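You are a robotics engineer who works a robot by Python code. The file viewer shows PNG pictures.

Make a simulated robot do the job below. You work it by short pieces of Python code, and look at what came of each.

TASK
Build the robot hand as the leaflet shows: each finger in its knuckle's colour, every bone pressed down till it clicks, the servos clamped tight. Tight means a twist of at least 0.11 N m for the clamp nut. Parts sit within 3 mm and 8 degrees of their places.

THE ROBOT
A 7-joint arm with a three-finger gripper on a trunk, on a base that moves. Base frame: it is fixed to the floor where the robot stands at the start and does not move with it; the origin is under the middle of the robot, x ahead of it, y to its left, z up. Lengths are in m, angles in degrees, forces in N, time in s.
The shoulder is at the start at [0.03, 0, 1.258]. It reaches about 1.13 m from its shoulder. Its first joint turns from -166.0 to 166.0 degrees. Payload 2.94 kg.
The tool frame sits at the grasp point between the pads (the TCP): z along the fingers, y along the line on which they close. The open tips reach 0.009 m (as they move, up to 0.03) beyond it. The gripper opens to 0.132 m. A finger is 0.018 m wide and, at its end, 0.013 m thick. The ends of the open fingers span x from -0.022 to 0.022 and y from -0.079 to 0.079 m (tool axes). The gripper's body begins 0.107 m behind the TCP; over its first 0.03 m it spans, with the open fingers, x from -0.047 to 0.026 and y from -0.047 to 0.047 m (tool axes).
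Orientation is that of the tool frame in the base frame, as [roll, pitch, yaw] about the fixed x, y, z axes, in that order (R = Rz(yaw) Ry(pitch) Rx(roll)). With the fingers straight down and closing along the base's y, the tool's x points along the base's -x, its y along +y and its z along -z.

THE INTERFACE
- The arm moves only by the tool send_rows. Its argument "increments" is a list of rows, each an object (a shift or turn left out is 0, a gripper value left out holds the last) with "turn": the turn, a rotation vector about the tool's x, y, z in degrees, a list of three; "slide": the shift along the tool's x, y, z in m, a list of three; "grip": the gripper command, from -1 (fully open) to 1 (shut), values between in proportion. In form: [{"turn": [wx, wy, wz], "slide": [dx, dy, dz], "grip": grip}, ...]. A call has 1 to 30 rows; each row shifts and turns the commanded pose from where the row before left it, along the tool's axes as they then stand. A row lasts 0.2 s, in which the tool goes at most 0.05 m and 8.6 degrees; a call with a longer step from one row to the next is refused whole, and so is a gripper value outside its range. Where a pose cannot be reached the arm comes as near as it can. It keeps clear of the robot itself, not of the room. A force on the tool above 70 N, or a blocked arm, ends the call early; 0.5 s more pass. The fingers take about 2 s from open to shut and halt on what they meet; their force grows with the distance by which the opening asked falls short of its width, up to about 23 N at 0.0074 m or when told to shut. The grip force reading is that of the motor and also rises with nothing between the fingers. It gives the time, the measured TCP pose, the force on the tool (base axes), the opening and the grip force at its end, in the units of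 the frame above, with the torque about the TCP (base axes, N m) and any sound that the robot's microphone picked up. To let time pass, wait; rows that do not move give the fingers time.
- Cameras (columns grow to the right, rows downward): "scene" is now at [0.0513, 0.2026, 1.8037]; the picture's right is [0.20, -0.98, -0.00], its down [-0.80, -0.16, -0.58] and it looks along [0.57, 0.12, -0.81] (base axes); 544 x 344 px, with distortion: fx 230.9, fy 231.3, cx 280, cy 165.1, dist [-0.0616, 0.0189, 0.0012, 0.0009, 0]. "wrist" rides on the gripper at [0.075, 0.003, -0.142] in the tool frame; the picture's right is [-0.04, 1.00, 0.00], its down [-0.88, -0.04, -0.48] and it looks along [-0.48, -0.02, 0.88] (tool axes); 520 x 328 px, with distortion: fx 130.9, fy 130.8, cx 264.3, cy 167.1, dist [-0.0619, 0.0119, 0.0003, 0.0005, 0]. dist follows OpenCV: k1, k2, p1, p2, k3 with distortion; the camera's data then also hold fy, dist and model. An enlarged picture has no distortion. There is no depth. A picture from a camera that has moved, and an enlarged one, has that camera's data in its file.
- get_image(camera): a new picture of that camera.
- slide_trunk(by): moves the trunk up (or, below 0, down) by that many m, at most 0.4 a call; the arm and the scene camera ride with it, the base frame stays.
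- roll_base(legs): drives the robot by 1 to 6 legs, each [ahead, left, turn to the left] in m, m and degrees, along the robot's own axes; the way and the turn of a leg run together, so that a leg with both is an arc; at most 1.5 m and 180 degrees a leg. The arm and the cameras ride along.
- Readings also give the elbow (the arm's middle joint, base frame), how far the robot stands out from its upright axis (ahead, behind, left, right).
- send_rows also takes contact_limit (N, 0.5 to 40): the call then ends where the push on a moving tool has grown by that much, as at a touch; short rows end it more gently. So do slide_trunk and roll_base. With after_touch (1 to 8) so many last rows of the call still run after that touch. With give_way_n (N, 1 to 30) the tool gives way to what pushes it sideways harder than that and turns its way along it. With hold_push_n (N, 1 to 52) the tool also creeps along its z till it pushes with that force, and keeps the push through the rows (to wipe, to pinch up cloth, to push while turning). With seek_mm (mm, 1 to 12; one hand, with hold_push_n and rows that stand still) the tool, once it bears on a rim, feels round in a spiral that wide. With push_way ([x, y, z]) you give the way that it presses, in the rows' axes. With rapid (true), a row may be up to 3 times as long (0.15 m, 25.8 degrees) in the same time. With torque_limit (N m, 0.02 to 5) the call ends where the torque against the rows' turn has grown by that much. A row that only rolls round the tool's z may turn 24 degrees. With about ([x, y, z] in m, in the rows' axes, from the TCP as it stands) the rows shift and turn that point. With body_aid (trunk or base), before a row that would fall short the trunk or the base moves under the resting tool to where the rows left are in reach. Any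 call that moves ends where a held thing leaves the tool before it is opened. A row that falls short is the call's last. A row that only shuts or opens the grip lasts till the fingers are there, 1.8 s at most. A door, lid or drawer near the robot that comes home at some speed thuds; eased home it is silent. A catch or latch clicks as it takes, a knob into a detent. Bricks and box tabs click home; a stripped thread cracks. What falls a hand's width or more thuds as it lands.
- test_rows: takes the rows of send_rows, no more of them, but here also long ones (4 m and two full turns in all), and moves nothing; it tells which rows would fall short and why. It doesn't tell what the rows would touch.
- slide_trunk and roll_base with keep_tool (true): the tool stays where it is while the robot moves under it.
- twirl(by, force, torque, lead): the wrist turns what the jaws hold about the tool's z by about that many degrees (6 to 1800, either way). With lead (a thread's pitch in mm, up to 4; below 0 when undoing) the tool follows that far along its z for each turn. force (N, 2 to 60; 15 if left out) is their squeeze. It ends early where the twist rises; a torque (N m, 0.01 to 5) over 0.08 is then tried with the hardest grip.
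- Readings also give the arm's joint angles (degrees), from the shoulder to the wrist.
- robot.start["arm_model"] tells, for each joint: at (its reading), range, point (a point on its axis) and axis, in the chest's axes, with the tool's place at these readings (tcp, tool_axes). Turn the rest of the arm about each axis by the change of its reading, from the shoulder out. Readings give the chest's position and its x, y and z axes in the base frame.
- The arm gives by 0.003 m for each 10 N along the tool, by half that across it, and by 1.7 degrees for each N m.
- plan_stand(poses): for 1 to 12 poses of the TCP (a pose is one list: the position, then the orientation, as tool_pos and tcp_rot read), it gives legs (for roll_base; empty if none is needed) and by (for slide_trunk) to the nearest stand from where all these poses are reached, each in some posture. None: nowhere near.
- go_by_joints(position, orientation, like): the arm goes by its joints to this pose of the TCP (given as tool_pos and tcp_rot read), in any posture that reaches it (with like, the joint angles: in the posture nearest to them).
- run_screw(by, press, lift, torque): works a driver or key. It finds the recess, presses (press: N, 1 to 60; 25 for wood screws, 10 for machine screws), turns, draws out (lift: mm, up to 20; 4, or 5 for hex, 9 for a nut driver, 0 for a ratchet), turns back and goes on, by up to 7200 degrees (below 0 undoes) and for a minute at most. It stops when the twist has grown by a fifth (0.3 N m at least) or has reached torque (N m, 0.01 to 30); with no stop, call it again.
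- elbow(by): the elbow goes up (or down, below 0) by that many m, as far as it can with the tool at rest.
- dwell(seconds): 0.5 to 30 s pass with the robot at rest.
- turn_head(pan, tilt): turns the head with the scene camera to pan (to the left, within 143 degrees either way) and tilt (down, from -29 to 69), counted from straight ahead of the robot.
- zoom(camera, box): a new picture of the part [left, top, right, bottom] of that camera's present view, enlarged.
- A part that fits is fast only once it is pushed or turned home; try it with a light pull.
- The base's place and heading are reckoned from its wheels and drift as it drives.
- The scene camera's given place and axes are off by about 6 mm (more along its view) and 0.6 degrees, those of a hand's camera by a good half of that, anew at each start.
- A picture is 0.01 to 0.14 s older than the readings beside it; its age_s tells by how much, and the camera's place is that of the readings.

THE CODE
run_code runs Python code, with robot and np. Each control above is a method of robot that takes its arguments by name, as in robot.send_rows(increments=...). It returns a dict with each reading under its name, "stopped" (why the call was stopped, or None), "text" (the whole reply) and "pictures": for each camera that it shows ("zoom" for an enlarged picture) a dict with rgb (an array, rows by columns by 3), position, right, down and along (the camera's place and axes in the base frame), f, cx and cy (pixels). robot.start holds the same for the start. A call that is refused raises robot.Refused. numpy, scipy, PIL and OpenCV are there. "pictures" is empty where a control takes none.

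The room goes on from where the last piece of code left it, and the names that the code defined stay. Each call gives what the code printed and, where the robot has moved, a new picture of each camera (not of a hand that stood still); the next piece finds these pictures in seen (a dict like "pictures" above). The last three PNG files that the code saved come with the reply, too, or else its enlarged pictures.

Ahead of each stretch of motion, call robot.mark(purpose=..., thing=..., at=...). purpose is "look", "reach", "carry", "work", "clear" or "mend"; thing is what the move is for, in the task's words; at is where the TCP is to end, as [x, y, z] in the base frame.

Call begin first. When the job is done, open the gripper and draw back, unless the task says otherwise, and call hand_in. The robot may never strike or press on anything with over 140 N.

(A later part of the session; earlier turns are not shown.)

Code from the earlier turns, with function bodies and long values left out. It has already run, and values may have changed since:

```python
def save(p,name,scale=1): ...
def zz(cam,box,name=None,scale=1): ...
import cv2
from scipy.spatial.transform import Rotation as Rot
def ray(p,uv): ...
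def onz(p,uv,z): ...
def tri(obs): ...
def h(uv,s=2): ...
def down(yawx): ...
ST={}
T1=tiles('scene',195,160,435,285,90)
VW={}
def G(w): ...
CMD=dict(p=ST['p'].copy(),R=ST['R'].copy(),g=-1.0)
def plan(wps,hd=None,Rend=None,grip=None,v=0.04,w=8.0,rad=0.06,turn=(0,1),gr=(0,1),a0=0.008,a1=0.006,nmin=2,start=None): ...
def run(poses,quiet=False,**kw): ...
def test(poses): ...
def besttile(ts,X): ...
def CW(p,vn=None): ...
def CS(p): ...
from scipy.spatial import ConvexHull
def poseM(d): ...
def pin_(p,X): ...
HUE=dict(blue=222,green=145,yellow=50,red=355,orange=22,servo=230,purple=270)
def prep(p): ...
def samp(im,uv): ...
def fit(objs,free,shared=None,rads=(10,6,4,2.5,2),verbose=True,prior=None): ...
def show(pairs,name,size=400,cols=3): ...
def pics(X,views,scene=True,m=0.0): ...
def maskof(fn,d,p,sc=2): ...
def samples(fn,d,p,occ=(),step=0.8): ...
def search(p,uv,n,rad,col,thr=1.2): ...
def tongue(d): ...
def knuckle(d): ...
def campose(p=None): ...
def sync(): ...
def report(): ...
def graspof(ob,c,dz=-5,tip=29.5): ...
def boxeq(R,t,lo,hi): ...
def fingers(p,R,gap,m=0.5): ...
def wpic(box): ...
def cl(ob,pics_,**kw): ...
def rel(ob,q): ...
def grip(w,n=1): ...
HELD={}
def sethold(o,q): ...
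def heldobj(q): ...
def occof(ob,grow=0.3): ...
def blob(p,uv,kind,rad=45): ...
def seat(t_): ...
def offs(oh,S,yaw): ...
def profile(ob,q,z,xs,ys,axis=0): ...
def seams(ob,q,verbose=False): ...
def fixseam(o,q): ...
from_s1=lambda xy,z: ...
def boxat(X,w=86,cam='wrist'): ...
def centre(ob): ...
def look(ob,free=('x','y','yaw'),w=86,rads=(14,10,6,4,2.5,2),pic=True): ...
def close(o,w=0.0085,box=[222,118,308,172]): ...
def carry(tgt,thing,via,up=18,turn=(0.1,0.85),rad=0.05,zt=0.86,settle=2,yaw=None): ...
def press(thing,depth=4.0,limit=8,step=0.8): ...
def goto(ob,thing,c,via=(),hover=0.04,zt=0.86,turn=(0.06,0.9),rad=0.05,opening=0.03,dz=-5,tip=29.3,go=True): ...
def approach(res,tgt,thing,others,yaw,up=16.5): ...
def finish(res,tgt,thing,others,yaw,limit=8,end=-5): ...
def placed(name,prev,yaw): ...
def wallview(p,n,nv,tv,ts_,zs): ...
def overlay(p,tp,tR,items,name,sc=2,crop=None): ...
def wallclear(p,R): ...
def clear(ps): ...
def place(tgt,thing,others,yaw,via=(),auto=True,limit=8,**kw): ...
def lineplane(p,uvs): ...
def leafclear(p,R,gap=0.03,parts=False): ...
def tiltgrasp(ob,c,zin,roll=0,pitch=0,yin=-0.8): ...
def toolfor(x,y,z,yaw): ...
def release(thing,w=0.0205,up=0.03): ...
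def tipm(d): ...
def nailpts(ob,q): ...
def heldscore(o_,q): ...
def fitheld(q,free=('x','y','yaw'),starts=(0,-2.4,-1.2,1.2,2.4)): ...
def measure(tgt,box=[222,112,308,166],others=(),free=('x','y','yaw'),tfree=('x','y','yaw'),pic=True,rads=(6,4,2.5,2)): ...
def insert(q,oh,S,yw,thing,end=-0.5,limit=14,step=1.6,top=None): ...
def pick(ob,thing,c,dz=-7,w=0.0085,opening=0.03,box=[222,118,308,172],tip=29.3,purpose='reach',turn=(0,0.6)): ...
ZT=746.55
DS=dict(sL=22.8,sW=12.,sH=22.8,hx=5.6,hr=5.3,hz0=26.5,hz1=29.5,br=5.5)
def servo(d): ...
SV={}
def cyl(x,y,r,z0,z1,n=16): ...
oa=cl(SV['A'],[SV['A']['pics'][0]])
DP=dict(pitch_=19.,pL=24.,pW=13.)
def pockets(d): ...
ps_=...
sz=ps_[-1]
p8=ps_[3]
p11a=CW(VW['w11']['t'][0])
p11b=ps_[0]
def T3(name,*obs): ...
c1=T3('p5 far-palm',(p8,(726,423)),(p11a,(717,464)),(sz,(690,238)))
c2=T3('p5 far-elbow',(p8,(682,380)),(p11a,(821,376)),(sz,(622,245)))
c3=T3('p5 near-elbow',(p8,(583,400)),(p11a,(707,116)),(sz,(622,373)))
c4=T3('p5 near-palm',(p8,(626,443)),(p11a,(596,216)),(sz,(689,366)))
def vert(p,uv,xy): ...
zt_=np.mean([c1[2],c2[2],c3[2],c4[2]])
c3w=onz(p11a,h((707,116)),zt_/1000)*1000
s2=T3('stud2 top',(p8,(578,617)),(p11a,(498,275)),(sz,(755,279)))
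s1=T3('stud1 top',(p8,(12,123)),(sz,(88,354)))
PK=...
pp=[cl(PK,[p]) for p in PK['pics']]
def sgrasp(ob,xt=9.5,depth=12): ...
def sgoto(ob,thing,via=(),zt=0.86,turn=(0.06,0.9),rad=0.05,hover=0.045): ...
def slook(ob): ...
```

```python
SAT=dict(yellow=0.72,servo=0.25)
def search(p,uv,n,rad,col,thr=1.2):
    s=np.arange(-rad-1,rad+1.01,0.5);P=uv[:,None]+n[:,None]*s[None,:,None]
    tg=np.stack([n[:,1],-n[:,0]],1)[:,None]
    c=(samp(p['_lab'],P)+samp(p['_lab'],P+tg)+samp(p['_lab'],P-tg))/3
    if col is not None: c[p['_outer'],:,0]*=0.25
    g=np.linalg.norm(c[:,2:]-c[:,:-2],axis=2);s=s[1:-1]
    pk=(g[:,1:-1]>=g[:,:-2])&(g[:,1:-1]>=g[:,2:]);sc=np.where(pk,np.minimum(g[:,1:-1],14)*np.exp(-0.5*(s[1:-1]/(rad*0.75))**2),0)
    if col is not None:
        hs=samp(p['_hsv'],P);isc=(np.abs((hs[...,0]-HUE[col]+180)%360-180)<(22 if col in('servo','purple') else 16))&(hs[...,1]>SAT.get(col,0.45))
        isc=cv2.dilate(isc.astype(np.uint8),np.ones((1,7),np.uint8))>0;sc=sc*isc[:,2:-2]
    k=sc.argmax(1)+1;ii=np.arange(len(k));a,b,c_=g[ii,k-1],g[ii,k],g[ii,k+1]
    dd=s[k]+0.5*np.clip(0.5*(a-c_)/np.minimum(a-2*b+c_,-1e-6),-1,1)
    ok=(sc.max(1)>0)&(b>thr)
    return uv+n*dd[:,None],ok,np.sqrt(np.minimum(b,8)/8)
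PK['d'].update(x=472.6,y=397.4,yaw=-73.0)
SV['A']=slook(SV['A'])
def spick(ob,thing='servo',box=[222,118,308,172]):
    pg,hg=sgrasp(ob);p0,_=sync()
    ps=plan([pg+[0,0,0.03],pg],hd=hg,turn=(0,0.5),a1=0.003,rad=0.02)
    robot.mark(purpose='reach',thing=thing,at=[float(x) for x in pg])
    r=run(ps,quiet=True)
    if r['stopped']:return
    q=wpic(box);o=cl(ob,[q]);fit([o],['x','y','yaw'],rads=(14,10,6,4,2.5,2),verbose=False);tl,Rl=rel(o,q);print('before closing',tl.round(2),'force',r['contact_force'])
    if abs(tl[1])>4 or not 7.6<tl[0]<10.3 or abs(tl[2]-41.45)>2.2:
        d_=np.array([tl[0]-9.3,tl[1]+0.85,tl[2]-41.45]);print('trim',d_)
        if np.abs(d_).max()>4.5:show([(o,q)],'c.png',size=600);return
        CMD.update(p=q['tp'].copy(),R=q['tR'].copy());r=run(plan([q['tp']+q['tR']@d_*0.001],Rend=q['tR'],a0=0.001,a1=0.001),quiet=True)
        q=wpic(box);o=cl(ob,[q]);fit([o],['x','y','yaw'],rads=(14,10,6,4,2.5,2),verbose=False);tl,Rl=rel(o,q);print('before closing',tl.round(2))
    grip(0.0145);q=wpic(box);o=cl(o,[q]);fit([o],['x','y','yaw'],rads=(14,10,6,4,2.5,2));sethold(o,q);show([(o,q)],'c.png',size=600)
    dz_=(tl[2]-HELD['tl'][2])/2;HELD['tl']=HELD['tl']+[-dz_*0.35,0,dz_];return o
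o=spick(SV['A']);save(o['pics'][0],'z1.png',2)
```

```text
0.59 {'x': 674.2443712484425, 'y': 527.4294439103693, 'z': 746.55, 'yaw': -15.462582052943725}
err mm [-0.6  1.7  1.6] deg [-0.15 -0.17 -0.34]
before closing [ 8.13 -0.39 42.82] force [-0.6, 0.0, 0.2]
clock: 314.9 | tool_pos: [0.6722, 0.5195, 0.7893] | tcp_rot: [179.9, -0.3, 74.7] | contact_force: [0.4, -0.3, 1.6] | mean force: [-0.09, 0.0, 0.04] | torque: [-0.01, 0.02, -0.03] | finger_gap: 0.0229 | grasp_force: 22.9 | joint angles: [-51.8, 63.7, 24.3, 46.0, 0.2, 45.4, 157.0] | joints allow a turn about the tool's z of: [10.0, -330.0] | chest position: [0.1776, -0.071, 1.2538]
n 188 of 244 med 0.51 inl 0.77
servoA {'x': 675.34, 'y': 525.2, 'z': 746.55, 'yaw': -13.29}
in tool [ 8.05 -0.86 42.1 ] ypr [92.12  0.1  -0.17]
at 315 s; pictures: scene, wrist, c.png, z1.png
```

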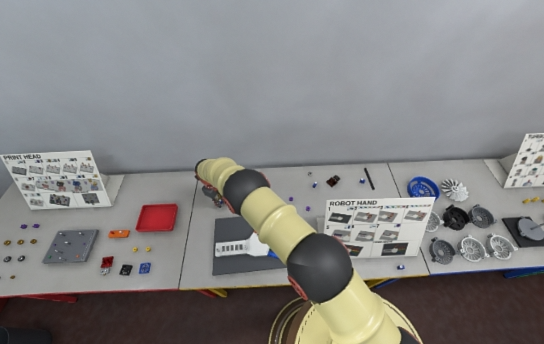

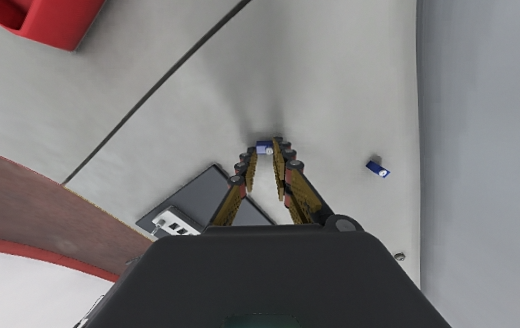

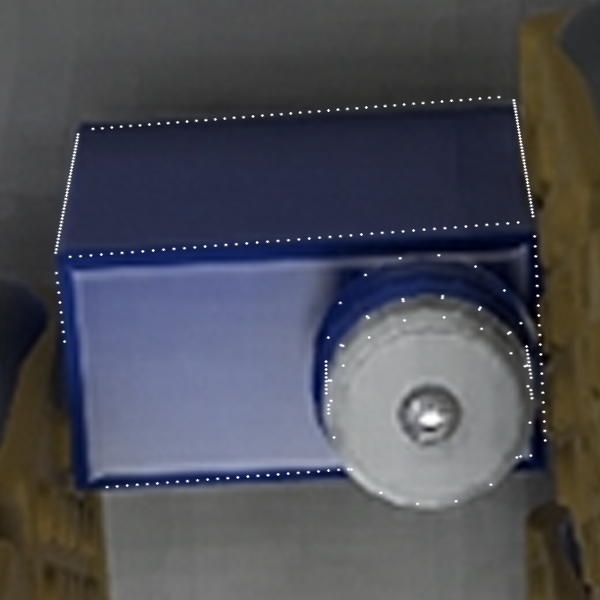

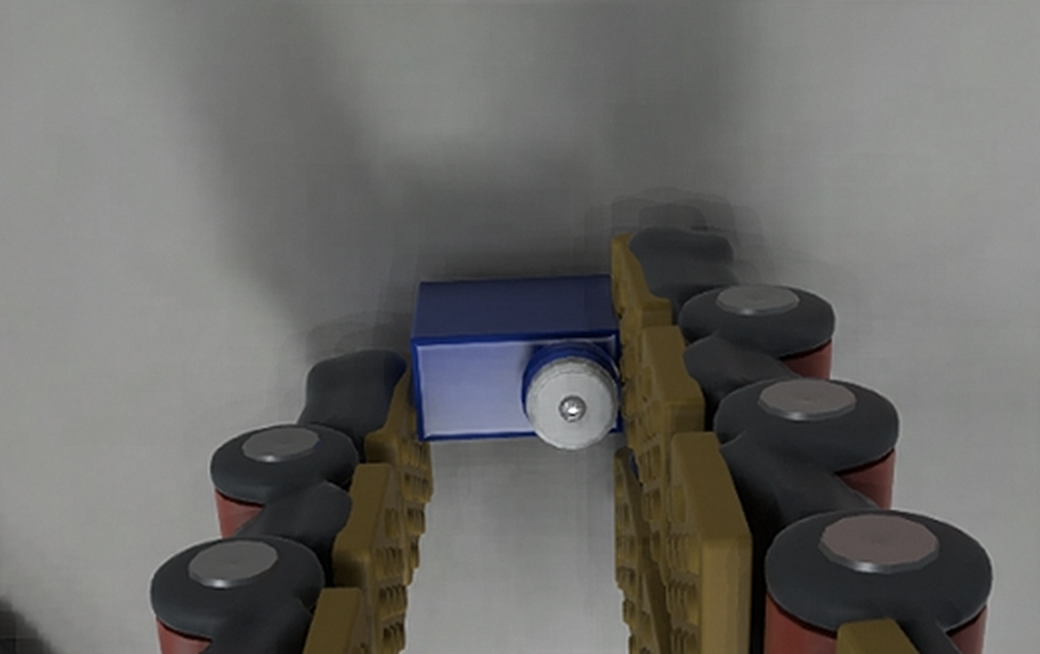

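```python
def pocketpos(pk,k):
    d=pk['d'];a=np.radians(d['yaw']);s=(k-2)*DP['pitch_'];return np.array([d['x']+s*np.cos(a),d['y']+s*np.sin(a),d['z']]),d['yaw']+90
SPL={}
def scarry(k,via=(),up=7,zt=0.875,turn=(0.1,0.85),rad=0.05):
    S,yw=pocketpos(PK,k);pt,Rt=toolfor(S[0],S[1],S[2]+up,yw);p0,_=sync()
    ps=plan([[p0[0],p0[1],zt]]+list(via)+[[pt[0],pt[1],zt],pt],Rend=Rt,turn=turn,rad=rad,w=8.3,a1=0.003,v=0.035);ps+=[ps[-1]]*2
    test(ps)
    if clear(ps)<0.025: print('too near');return
    robot.mark(purpose='carry',thing='servo',at=[float(x) for x in pt])
    r=run(ps);report();return r
def smeasure(k,box=[222,118,308,172],free=('x','y','yaw','roll')):
    q=wpic(box);oh=fitheld(q,free,(0,-1.2,1.2));sethold(oh,q)
    pk=cl(PK,[q]);pk['d']['ks']=[j for j in range(5) if j not in SPL];occ=occof(oh,0.8)
    for j,s_ in SPL.items():occ+=occof(s_,1.2)
    pk['occ']=occ;ks=pk['d'].pop('ks');pk['base']={**DP,'ks':ks}
    fit([pk],['x','y'],rads=(12,8,5),verbose=False);fit([pk],['x','y','yaw'],rads=(4,2.5,2),verbose=False,prior=dict(yaw=0.1))
    S,yw=pocketpos(pk,k);S0,_=pocketpos(PK,k);print('pocket seen - map',(S-S0).round(2),round(pk['d']['yaw']-PK['d']['yaw'],2))
    e=(np.array([oh['d'][n] for n in'xyz'])-S);el=e@down(yw+90)
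    print('held - pocket: tool x %.2f tool y %.2f up %.2f yaw %.2f tilt'%(el[0],el[1],e[2],(oh['d']['yaw']-yw+180)%360-180),round(oh['d']['roll'],2),round(oh['d']['pitch'],2))
    show([([oh,pk],q)],'c.png',size=800);return q,oh,S,yw,e
r=scarry(0,rad=0.04)
if not r['stopped']:sres=smeasure(0);save(sres[0],'z1.png',2)
```

```text
20 rows; ['every row is in reach']
clearance: leaflet 0.367 (row 17 of 20), wall 0.148
clock: 319.0 | tool_pos: [0.4621, 0.4271, 0.826] | tcp_rot: [-179.6, 0.2, 104.5] | contact_force: [-0.8, -0.4, 0.2] | mean force: [0.34, 0.17, -0.46] | torque: [0.0, 0.02, 0.0] | finger_gap: 0.0229 | grasp_force: 22.6 | joint angles: [-62.7, 33.7, 42.2, 79.0, 0.4, 25.1, 137.9] | joints allow a turn about the tool's z of: [30.0, -310.0] | chest position: [0.1765, -0.0723, 1.2545]
err mm [-2.3  0.9  0.4] deg [-0.29  0.34 -0.38]
cam-derived [464.  427.4 826. ] hd 104.49 tilt [-0.28 -0.37] | err [-0.4   1.17  0.39] [-0.37  0.28 -0.39]
held scores [(0, np.float64(0.46), np.float64(7.8)), (-1.2, np.float64(0.45), np.float64(7.9)), (1.2, np.float64(0.39), np.float64(7.8))]
in tool [ 7.81 -0.88 42.46] ypr [91.1   0.11 -0.59]
pocket seen - map [0.3  1.13 0.  ] 0.37
held - pocket: tool x -0.06 tool y -0.92 up 7.36 yaw -1.78 tilt -0.88 0.48
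at 319 s; pictures: scene, wrist, c.png, z1.png
```

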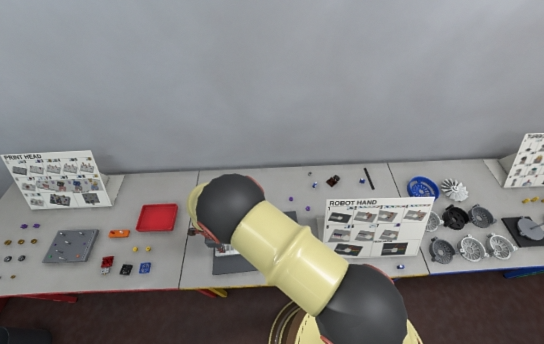

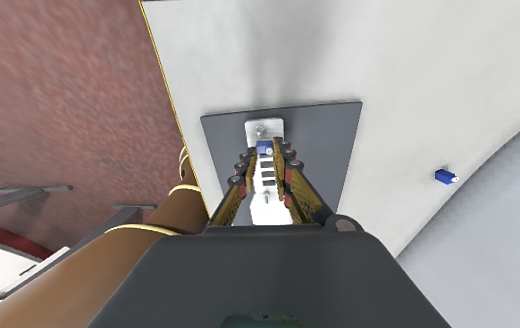

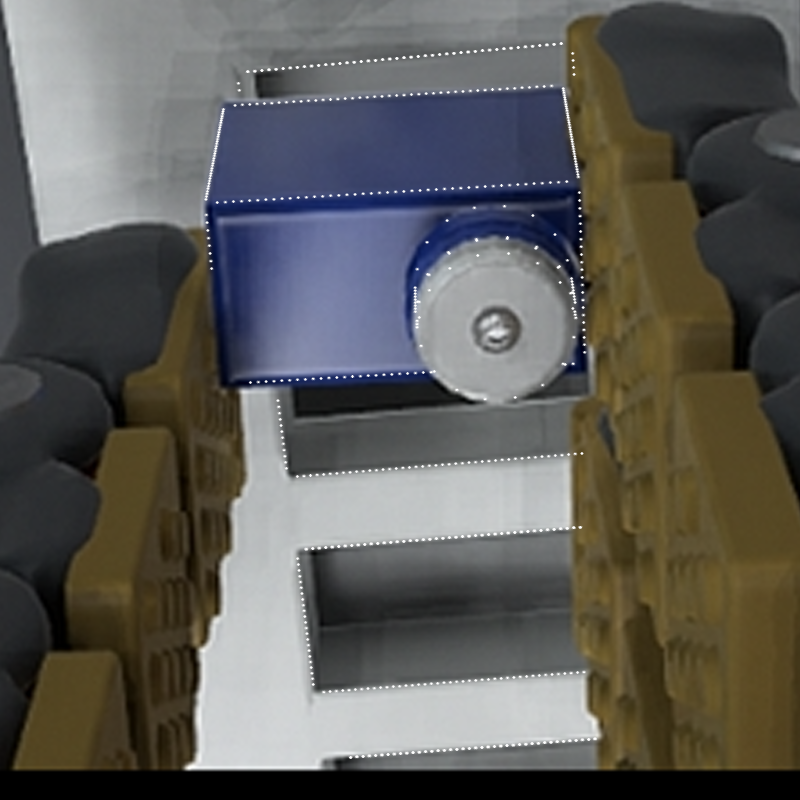

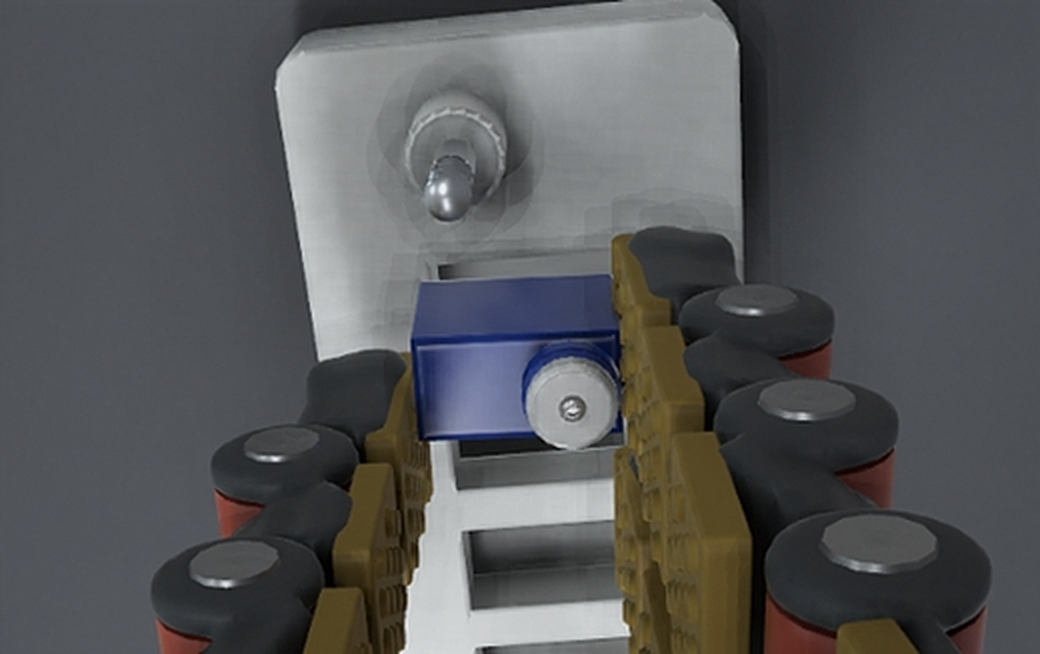

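```python
def sapproach(sres,k,up=2.0):
    q,oh,S,yw,e=sres;pt,Rt=toolfor(S[0],S[1],S[2]+up,yw);CMD.update(p=q['tp'].copy(),R=q['tR'].copy())
    ps=plan([pt],Rend=Rt,a0=0.002,a1=0.001,w=1.5);ps+=[ps[-1]]*2
    robot.mark(purpose='carry',thing='servo',at=[float(x) for x in pt])
    r=run(ps,quiet=True);print('force',r['contact_force']);return smeasure(k)
def sinsert(sres,k,end=-11.5,limit=4):
    q,oh,S,yw,e=sres;top=e[2];p1,Rt=toolfor(S[0],S[1],S[2]+top,yw);CMD.update(p=q['tp'].copy(),R=q['tR'].copy())
    n=int(np.ceil((top-end)/1.3));ps=[(p1,Rt,CMD['g'])]*(2 if np.linalg.norm(e[:2])>0.5 else 1)+[(p1+[0,0,(end-top)*0.001*j/n],Rt,CMD['g']) for j in range(1,n+1)]
    robot.mark(purpose='carry',thing='servo',at=[float(x) for x in ps[-1][0]])
    r=run(ps,contact_limit=limit);return smeasure(k)
sres=sapproach(sres,0)
if np.linalg.norm(sres[4][:2])<1.2:sres=sinsert(sres,0)
save(sres[0],'z1.png',2)
```

```text
err mm [-1.5 -0.2  0.1] deg [ 0.21 -0.36 -0.07]
force [0.5, 0.9, -0.7]
held scores [(0, np.float64(0.43), np.float64(7.7)), (-1.2, np.float64(0.41), np.float64(7.9)), (1.2, np.float64(0.37), np.float64(7.6))]
in tool [ 7.74 -0.89 42.46] ypr [91.26  0.11 -0.7 ]
pocket seen - map [-1.29  1.59  0.  ] 0.44
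held - pocket: tool x 0.24 tool y 0.57 up 1.32 yaw 0.05 tilt -0.75 -0.19
clock: 322.6 | tool_pos: [0.4608, 0.4292, 0.8153] | tcp_rot: [179.6, -0.1, 106.2] | contact_force: [0.9, 0.2, -0.3] | torque: [0.04, -0.02, 0.0] | finger_gap: 0.0229 | grasp_force: 21.7 | joint angles: [-62.9, 34.6, 42.7, 78.6, -0.5, 23.6, 137.2] | joints allow a turn about the tool's z of: [30.0, -300.0] | chest position: [0.1765, -0.0723, 1.2545] | stopped in row 9: the force on the tool changed by as much as was asked; the commanded pose now lies on the row's line, as far along as the tool got
STOPPED stopped in row 9: the force on the tool changed by as much as was asked; the commanded pose now lies on the row's line, as far along as the tool got
held scores [(0, np.float64(0.41), np.float64(7.8)), (-1.2, np.float64(0.39), np.float64(7.9)), (1.2, np.float64(0.35), np.float64(7.7))]
in tool [ 7.79 -0.89 42.46] ypr [91.29  0.11 -0.59]
pocket seen - map [-2.16  1.58  0.  ] 0.22
held - pocket: tool x 0.59 tool y -0.75 up -3.12 yaw 0.26 tilt -0.52 -0.23
at 323 s; pictures: scene, wrist, c.png, z1.png
```

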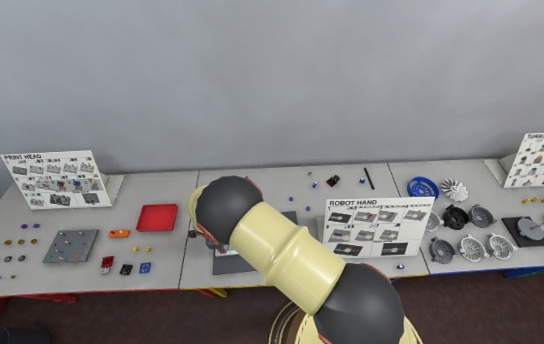

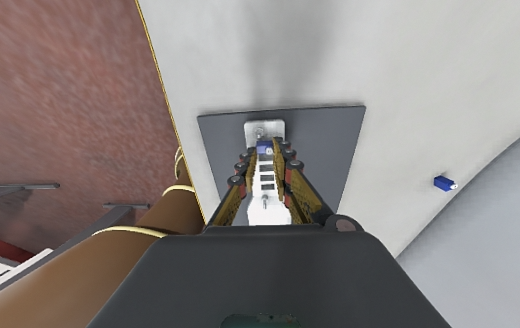

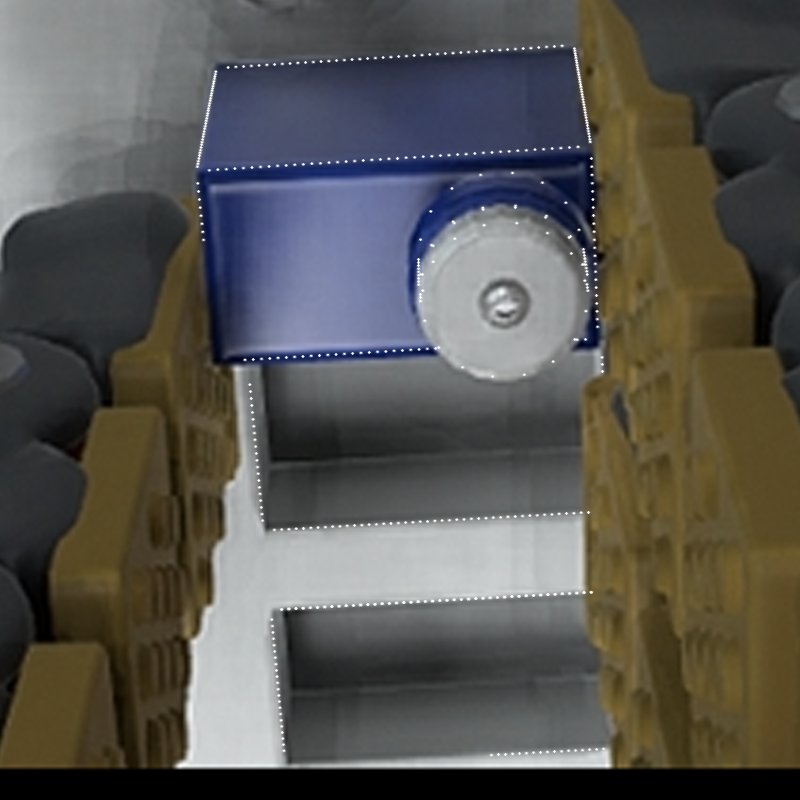

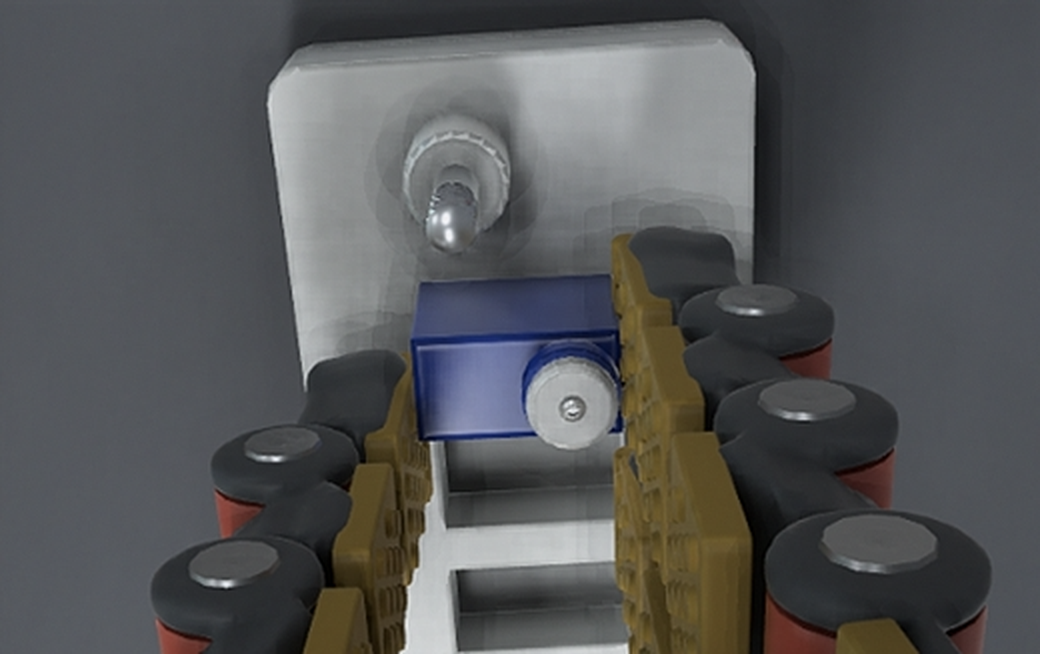

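```python
import inspect
print(PK['d'],PK['base'])
print(ST['r']['text'])
sres=smeasure(0)
p=zz('wrist',[240,135,290,167],'a.png',2)
p=zz('scene',[60,190,150,250],'b.png',2)
```

```text
{'x': 472.6, 'y': 397.4, 'z': 776.1, 'yaw': -73.0} {'pitch_': 18.962315666593774, 'pL': 23.73070540948126, 'pW': 12.749443931395996}
clock: 322.6
tool_pos: [0.4608, 0.4292, 0.8153]
tcp_rot: [179.6, -0.1, 106.2]
contact_force: [0.9, 0.2, -0.3]
torque: [0.04, -0.02, 0.0]
finger_gap: 0.0229
grasp_force: 21.7
joint angles: [-62.9, 34.6, 42.7, 78.6, -0.5, 23.6, 137.2]
elbow: [0.3626, 0.2356, 1.4505]
joints allow a turn about the tool's z of: [30.0, -300.0]
trunk travel left (down, up): [-0.319, 0.221]
robot x, y, heading: [0.1689, -0.0797, 0.1]
stands out: [0.348, 0.302, 0.6, 0.27]
chest position: [0.1765, -0.0723, 1.2545]
chest axes: [[1.0, 0.0005, -0.0028], [-0.0005, 1.0, -0.0054], [0.0028, 0.0054, 1.0]]
head pan, tilt: [11.5, 54.0]
stopped in row 9: the force on the tool changed by as much as was asked; the commanded pose now lies on the row's line, as far along as the tool got
held scores [(0, np.float64(0.41), np.float64(7.8)), (-1.2, np.float64(0.39), np.float64(7.9)), (1.2, np.float64(0.35), np.float64(7.7))]
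in tool [ 7.78 -0.9  42.46] ypr [91.24  0.11 -0.61]
pocket seen - map [-2.15  1.58  0.  ] 0.21
held - pocket: tool x 0.59 tool y -0.77 up -3.12 yaw 0.22 tilt -0.54 -0.23
at 323 s; pictures: c.png, a.png, b.png
```

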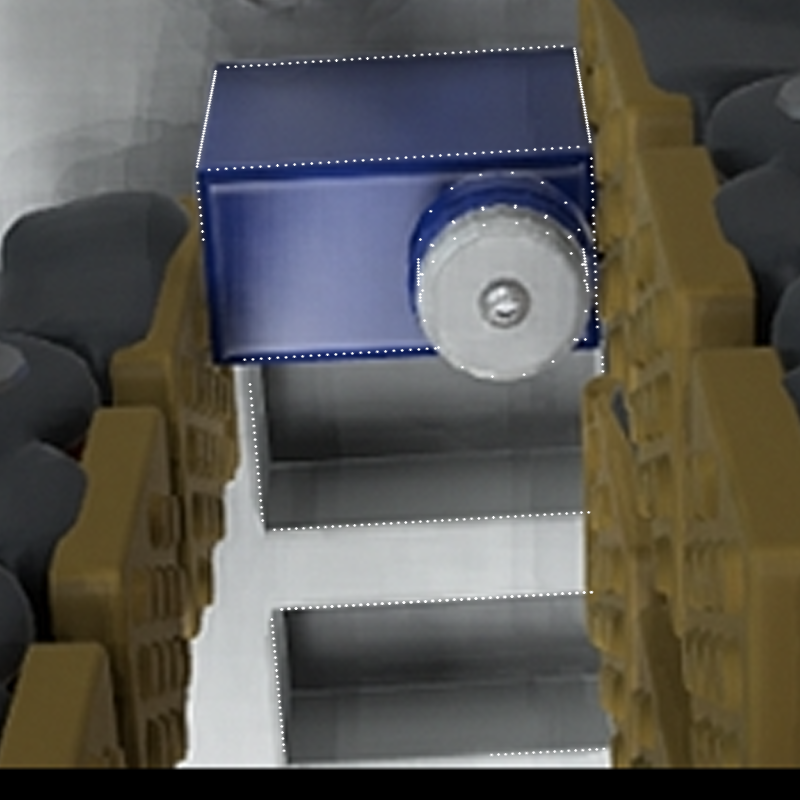

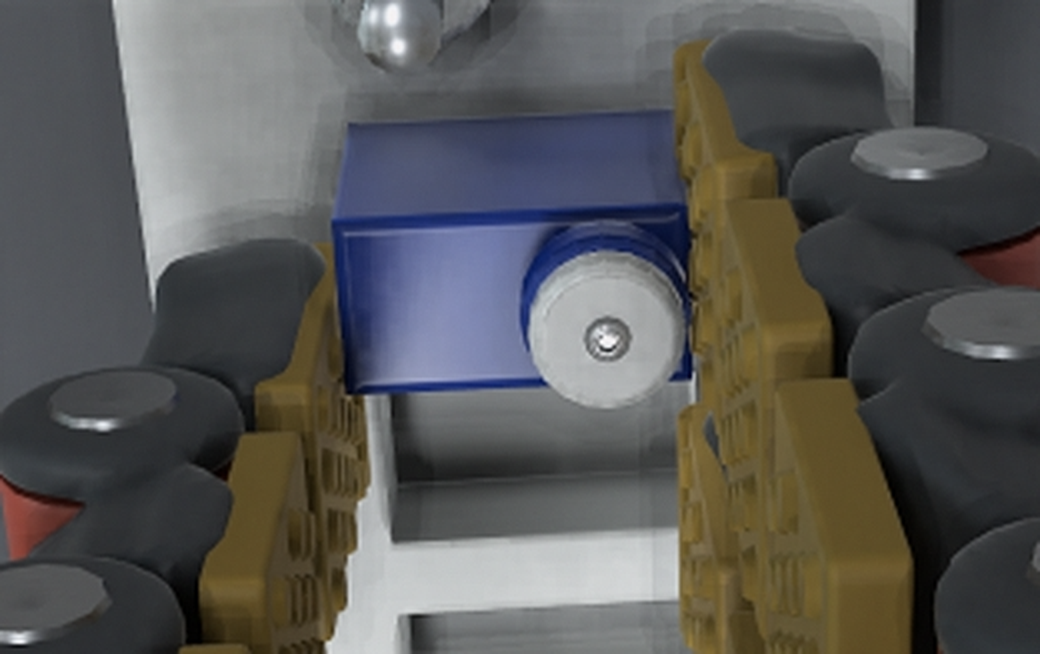

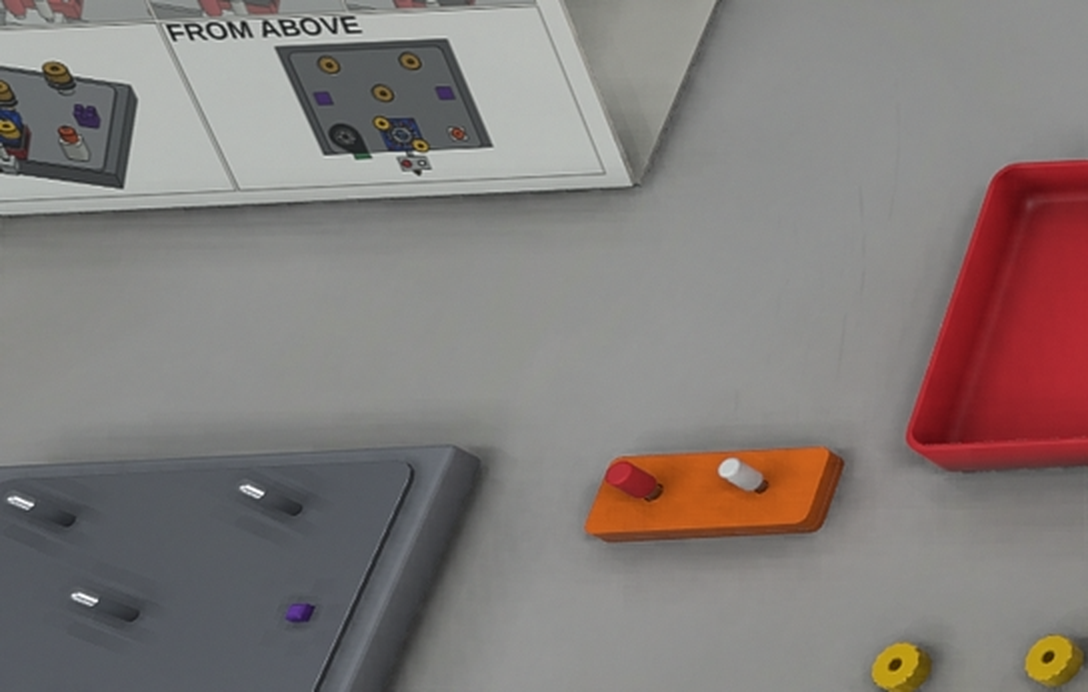

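```python
q,oh,S,yw,e=sres
for z in (776.1,774.5,oh['d']['z']):
    pk=cl(PK,[q]);pk['occ']=occof(oh,0.8);pk['base']={**DP,'ks':[1,2,3,4]};pk['d']['z']=z
    fit([pk],['x','y'],rads=(12,8,5),verbose=False);fit([pk],['x','y','yaw'],rads=(4,2.5,2),verbose=False,prior=dict(yaw=0.1))
    pk['d'].update(pitch_=DP['pitch_'],pW=DP['pW'])
    fit([pk],['x','y','yaw','pitch_','pW'],rads=(3,2.5,2),verbose=False)
    print(z,{k:round(float(v),2) for k,v in pk['d'].items()})
    a=np.radians(pk['d']['yaw']);S=np.array([pk['d']['x'],pk['d']['y'],z])-2*pk['d']['pitch_']*np.array([np.cos(a),np.sin(a),0])
    e=(np.array([oh['d'][n] for n in'xyz'])-S);print((e@down(pk['d']['yaw']+180)).round(2))
```

```text
776.1 {'x': 470.59, 'y': 399.04, 'z': 776.1, 'yaw': -72.73, 'pitch_': 18.92, 'pW': 12.78}
[ 0.67 -0.74  3.12]
774.5 {'x': 470.73, 'y': 398.15, 'z': 774.5, 'yaw': -72.75, 'pitch_': 19.08, 'pW': 12.89}
[ 1.23 -0.63  1.52]
772.9832279996366 {'x': 470.87, 'y': 397.31, 'z': 772.98, 'yaw': -72.72, 'pitch_': 19.24, 'pW': 13.0}
[ 1.75 -0.49  0.  ]
at 323 s; pictures: none, as the robot has not moved
```

```python
DP.update(pitch_=19.24,pW=13.0,pL=24.1);PK['base']=DP
PK['d'].update(x=470.87,y=397.31,z=773.0,yaw=-72.75)
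sres=smeasure(0)
sres=sapproach(sres,0,up=0.8)
```

```text
held scores [(0, np.float64(0.41), np.float64(7.8)), (-1.2, np.float64(0.39), np.float64(7.9)), (1.2, np.float64(0.36), np.float64(7.7))]
in tool [ 7.78 -0.9  42.46] ypr [91.25  0.11 -0.61]
pocket seen - map [0.17 0.06 0.  ] 0.0
held - pocket: tool x 1.75 tool y -0.69 up -0.02 yaw 0.19 tilt -0.54 -0.23
err mm [ 1.2 -0.3 -1.2] deg [0.04 0.22 0.2 ]
force [0.5, 0.2, -0.1]
held scores [(0, np.float64(0.41), np.float64(7.8)), (-1.2, np.float64(0.4), np.float64(7.9)), (1.2, np.float64(0.35), np.float64(7.7))]
in tool [ 7.79 -0.9  42.46] ypr [91.24  0.11 -0.59]
pocket seen - map [ 1.1  -0.42  0.  ] -0.09
held - pocket: tool x 0.11 tool y -0.09 up 1.00 yaw 0.21 tilt -0.5 0.33
at 324 s; pictures: scene, wrist, c.png
```

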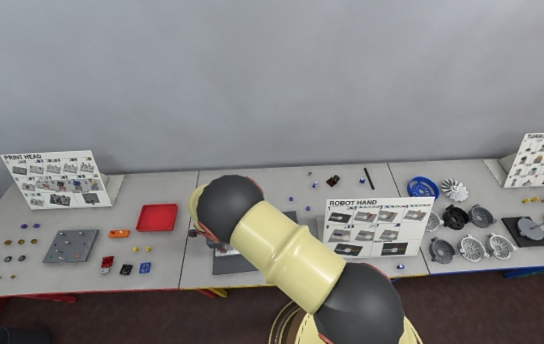

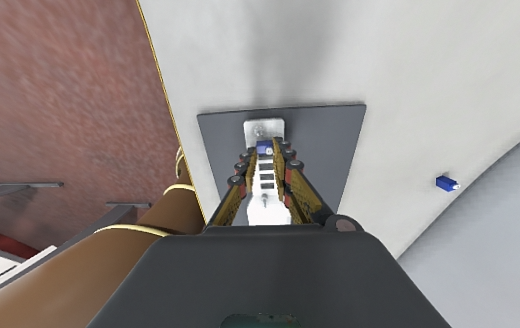

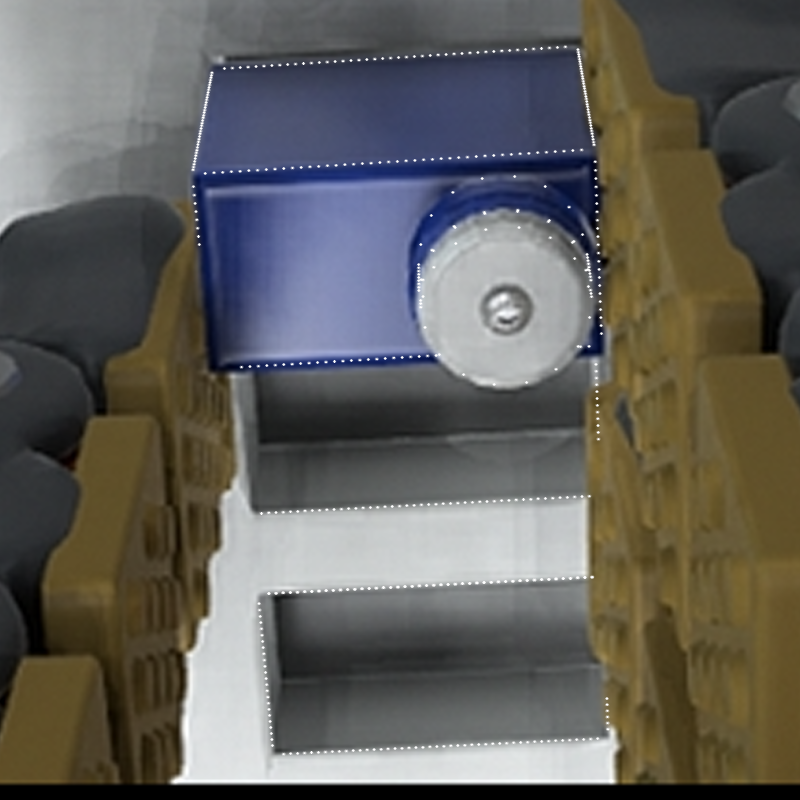

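```python
sres=sinsert(sres,0,end=-12.0,limit=4)
```

```text
clock: 326.2 | tool_pos: [0.4632, 0.4261, 0.8053] | tcp_rot: [-179.7, -0.1, 106.2] | contact_force: [0.1, -0.3, 0.0] | torque: [0.0, 0.01, -0.02] | finger_gap: 0.0229 | grasp_force: 22.5 | joint angles: [-62.5, 35.8, 42.7, 77.8, 0.6, 23.5, 135.8] | joints allow a turn about the tool's z of: [30.0, -300.0] | chest position: [0.1765, -0.0722, 1.2545] | stopped in row 11: the force on the tool changed by as much as was asked; the commanded pose now lies on the row's line, as far along as the tool got
STOPPED stopped in row 11: the force on the tool changed by as much as was asked; the commanded pose now lies on the row's line, as far along as the tool got
held scores [(0, np.float64(0.4), np.float64(6.3)), (-1.2, np.float64(0.33), np.float64(9.1)), (1.2, np.float64(0.33), np.float64(7.4))]
in tool [ 6.32 -0.97 42.46] ypr [90.4   0.11 -3.9 ]
pocket seen - map [ 1.97 -1.19  0.  ] -0.01
held - pocket: tool x -1.19 tool y -0.19 up -8.14 yaw -0.64 tilt -3.94 0.36
at 326 s; pictures: scene, wrist, c.png
```

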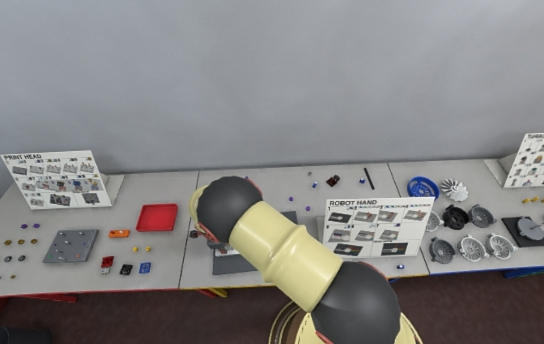

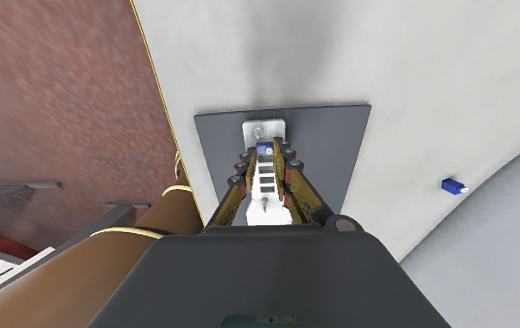

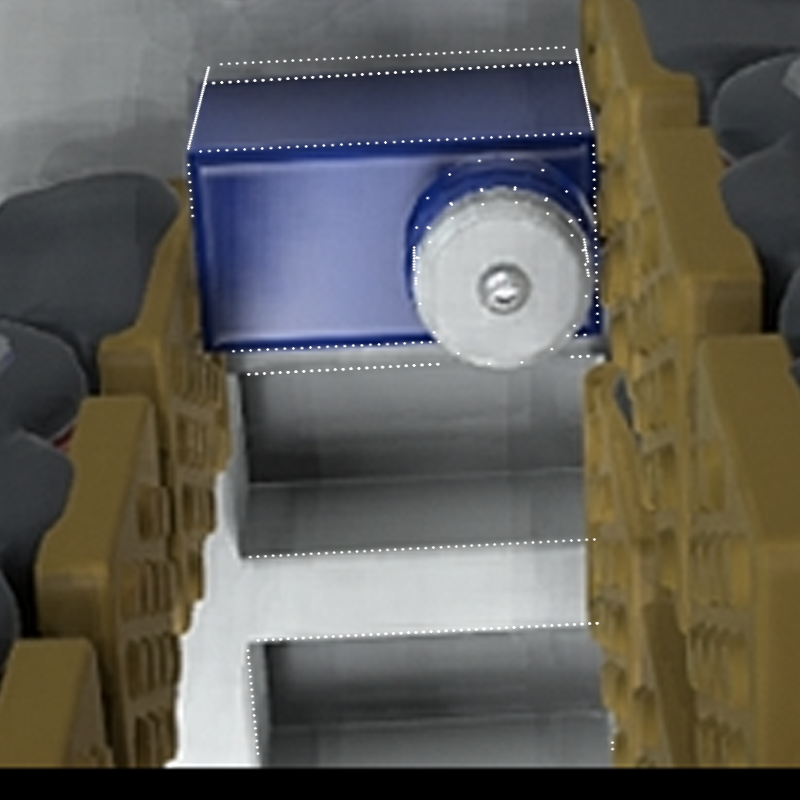

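```python
r=release('servo',w=0.030,up=0.035)
def splaced(k,box=None):
    S,yw=pocketpos(PK,k);q=wpic(box or boxat(S+[0,0,8]))
    o=cl(SV['A'],[q],x=S[0],y=S[1],z=S[2]-10,yaw=yw) if 'A' in SV else None
    for kk in('roll','pitch'):o['d'].pop(kk,None)
    pk=cl(PK,[q]);pk['base']={**DP,'ks':[j for j in range(5) if j not in SPL and j!=k]}
    o['occ']=[forearmocc(PK)]+sum([occof(s_,1.0) for j,s_ in SPL.items() if j!=k],[])
    fit([o],['x','y'],rads=(12,8,5,3),verbose=False);fit([o],['x','y','z','yaw'],rads=(3,2.5,2),verbose=True,prior=dict(z=3))
    show([(o,q)],'c.png',size=700);return o,q
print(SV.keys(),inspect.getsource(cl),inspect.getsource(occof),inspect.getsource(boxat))
q=wpic(boxat(pocketpos(PK,0)[0]+[0,0,8]));save(q['rgb'],'a.png',2) if False else None
p=zz('wrist',[232,118,302,162],'a.png',2)
```

```text
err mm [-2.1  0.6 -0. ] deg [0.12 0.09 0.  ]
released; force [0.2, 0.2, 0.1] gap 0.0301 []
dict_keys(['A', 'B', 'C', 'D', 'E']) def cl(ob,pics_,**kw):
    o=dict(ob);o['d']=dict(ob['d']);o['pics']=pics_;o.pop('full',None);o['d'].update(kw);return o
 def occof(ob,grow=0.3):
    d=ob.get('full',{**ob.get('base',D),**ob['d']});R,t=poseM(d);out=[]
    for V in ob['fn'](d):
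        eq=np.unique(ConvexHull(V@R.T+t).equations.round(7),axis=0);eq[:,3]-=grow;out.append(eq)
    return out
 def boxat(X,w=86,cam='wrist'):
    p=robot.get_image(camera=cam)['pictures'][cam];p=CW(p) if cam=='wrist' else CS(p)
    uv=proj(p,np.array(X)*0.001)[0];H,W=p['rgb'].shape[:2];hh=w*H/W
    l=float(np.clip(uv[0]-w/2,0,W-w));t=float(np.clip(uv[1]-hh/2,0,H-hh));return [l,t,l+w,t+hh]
at 329 s; pictures: scene, wrist, a.png
```

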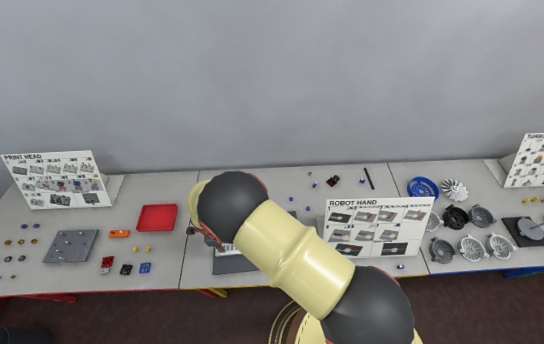

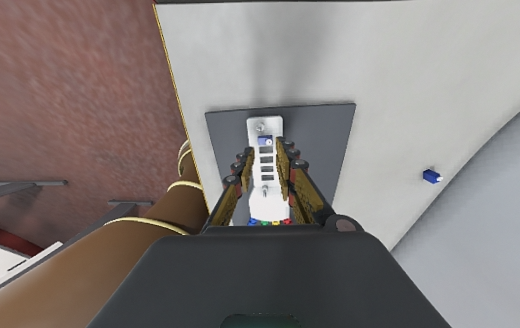

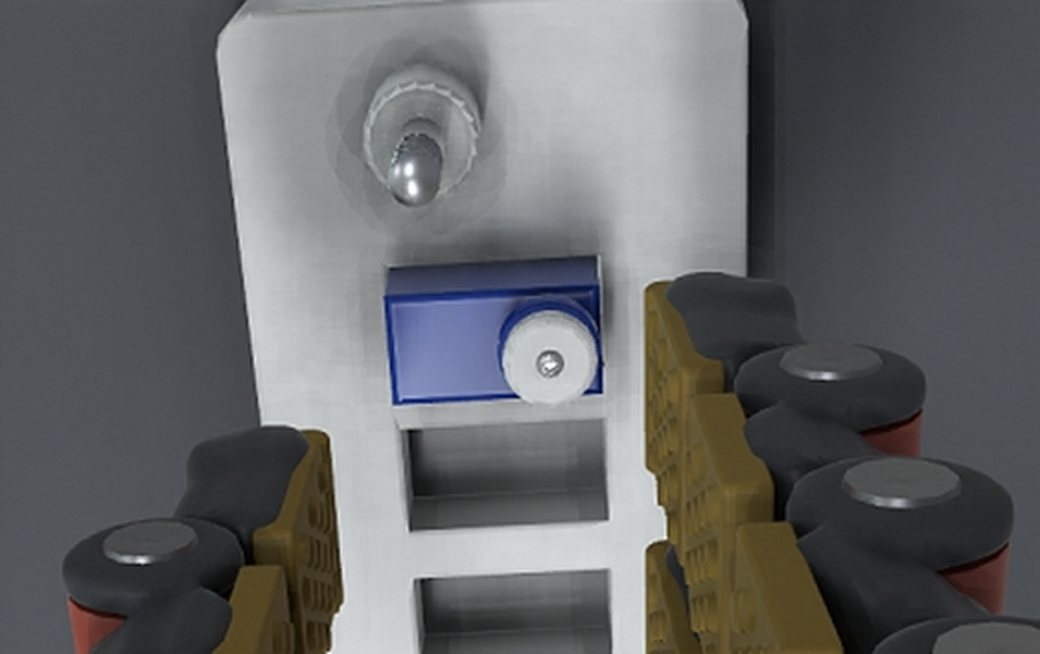

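```python
def boxocc(c,yaw,L,W,z0,z1):
    R=Rot.from_euler('z',yaw,degrees=True).as_matrix();V=np.array([(sx*L/2,sy*W/2,z) for sx in(1,-1) for sy in(1,-1) for z in(z0,z1)])@R.T+[c[0],c[1],0]
    return np.unique(ConvexHull(V).equations.round(7),axis=0)
def forearmocc(pk): return boxocc((pk['d']['x'],pk['d']['y']),pk['d']['yaw'],150,50,750,pk['d']['z']+0.7)
def splaced(k,box=None):
    S,yw=pocketpos(PK,k);q=wpic(box or boxat(S+[0,-10,8]))
    o=cl(SV['A'],[q],x=S[0],y=S[1],z=S[2]-9.5,yaw=yw)
    for kk in('roll','pitch'):o['d'].pop(kk,None)
    o['occ']=[forearmocc(PK)]+sum([occof(s_,1.0) for j,s_ in SPL.items() if j!=k],[])
    fit([o],['x','y'],rads=(12,8,5,3),verbose=False);fit([o],['x','y','yaw'],rads=(3,2.5,2),verbose=False)
    out=[o]
    ks=[j for j in range(5) if j not in SPL and j!=k]
    if ks:
        pk=cl(PK,[q]);pk['base']={**DP,'ks':ks};pk['occ']=occof(o,0.8)+sum([occof(s_,1.0) for j,s_ in SPL.items() if j!=k],[])
        fit([pk],['x','y'],rads=(12,8,5),verbose=False);fit([pk],['x','y','yaw'],rads=(4,2.5,2),verbose=False,prior=dict(yaw=0.1));out.append(pk)
        S,yw=pocketpos(pk,k);print('pk',pk['d'])
    e=np.array([o['d'][n] for n in'xyz'])-S;print('servo - pocket (tool axes)',(e@down(yw+90)).round(2),round(o['d']['yaw']-yw,2))
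    show([(out,q)],'c.png',size=700);return o,q
o,q=splaced(0);VW['s0']=q if False else VW.get('s0');QS=[q]
SPL[0]=cl(o,[],x=pocketpos(PK,0)[0][0],y=pocketpos(PK,0)[0][1],yaw=PK['d']['yaw']+90);SPL[0]['occ']=[]
VW.pop('s0')
print({k:v['d'] for k,v in SV.items()},[sgrasp(SV[k]) for k in 'BCDE'])
```

```text
pk {'x': 473.21794802998767, 'y': 397.01009421606966, 'z': 773.0, 'yaw': -72.81519037848278}
servo - pocket (tool axes) [ 0.03 -0.12  9.5 ] 0.11
{'A': {'x': 674.2443712484425, 'y': 527.4294439103693, 'z': 746.55, 'yaw': -15.462582052943725}, 'B': {'x': 833.3, 'y': 440.5, 'z': 746.55, 'yaw': 136.5}, 'C': {'x': 863.2, 'y': 78.1, 'z': 746.55, 'yaw': -22.4}, 'D': {'x': 935, 'y': -163.2, 'z': 746.55, 'yaw': 83}, 'E': {'x': 529.8, 'y': -321, 'z': 746.55, 'yaw': 100.6}} [(array([0.8392, 0.448 , 0.788 ]), 226.5), (array([0.8604, 0.069 , 0.788 ]), 67.6), (array([ 0.9445, -0.1635,  0.788 ]), 173), (array([ 0.539 , -0.3184,  0.788 ]), 190.6)]
at 329 s; pictures: c.png
```

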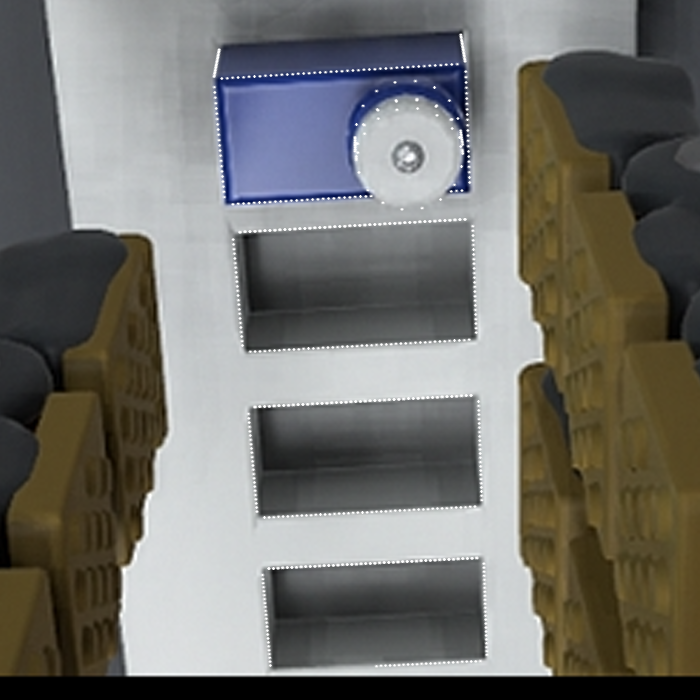

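```python
PK['d'].update(x=472.4,y=397.0,yaw=-72.8)
SPL[0]=cl(o,[],x=pocketpos(PK,0)[0][0],y=pocketpos(PK,0)[0][1],yaw=PK['d']['yaw']+90);SPL[0]['occ']=[]
r=sgoto(SV['B'],'servo',zt=0.86,turn=(0.06,0.9),rad=0.05)
SV['B']=slook(SV['B'])
```

```text
23 rows; ['every row is in reach']
clearance: leaflet 0.327 (row 16 of 23), wall 0.016
err mm [-0.   0.5 -0.5] deg [-0.28 -0.15 -0.4 ]
cam-derived [840.4 449.6 833.1] hd 226.13 tilt [ 0.1  -0.06] | err [1.19 1.66 0.1 ] [-0.06 -0.1  -0.37]
0.62 {'x': 834.2429644495405, 'y': 440.63720290375187, 'z': 746.55, 'yaw': 136.84065193365083}
at 334 s; pictures: scene, wrist, c.png
```

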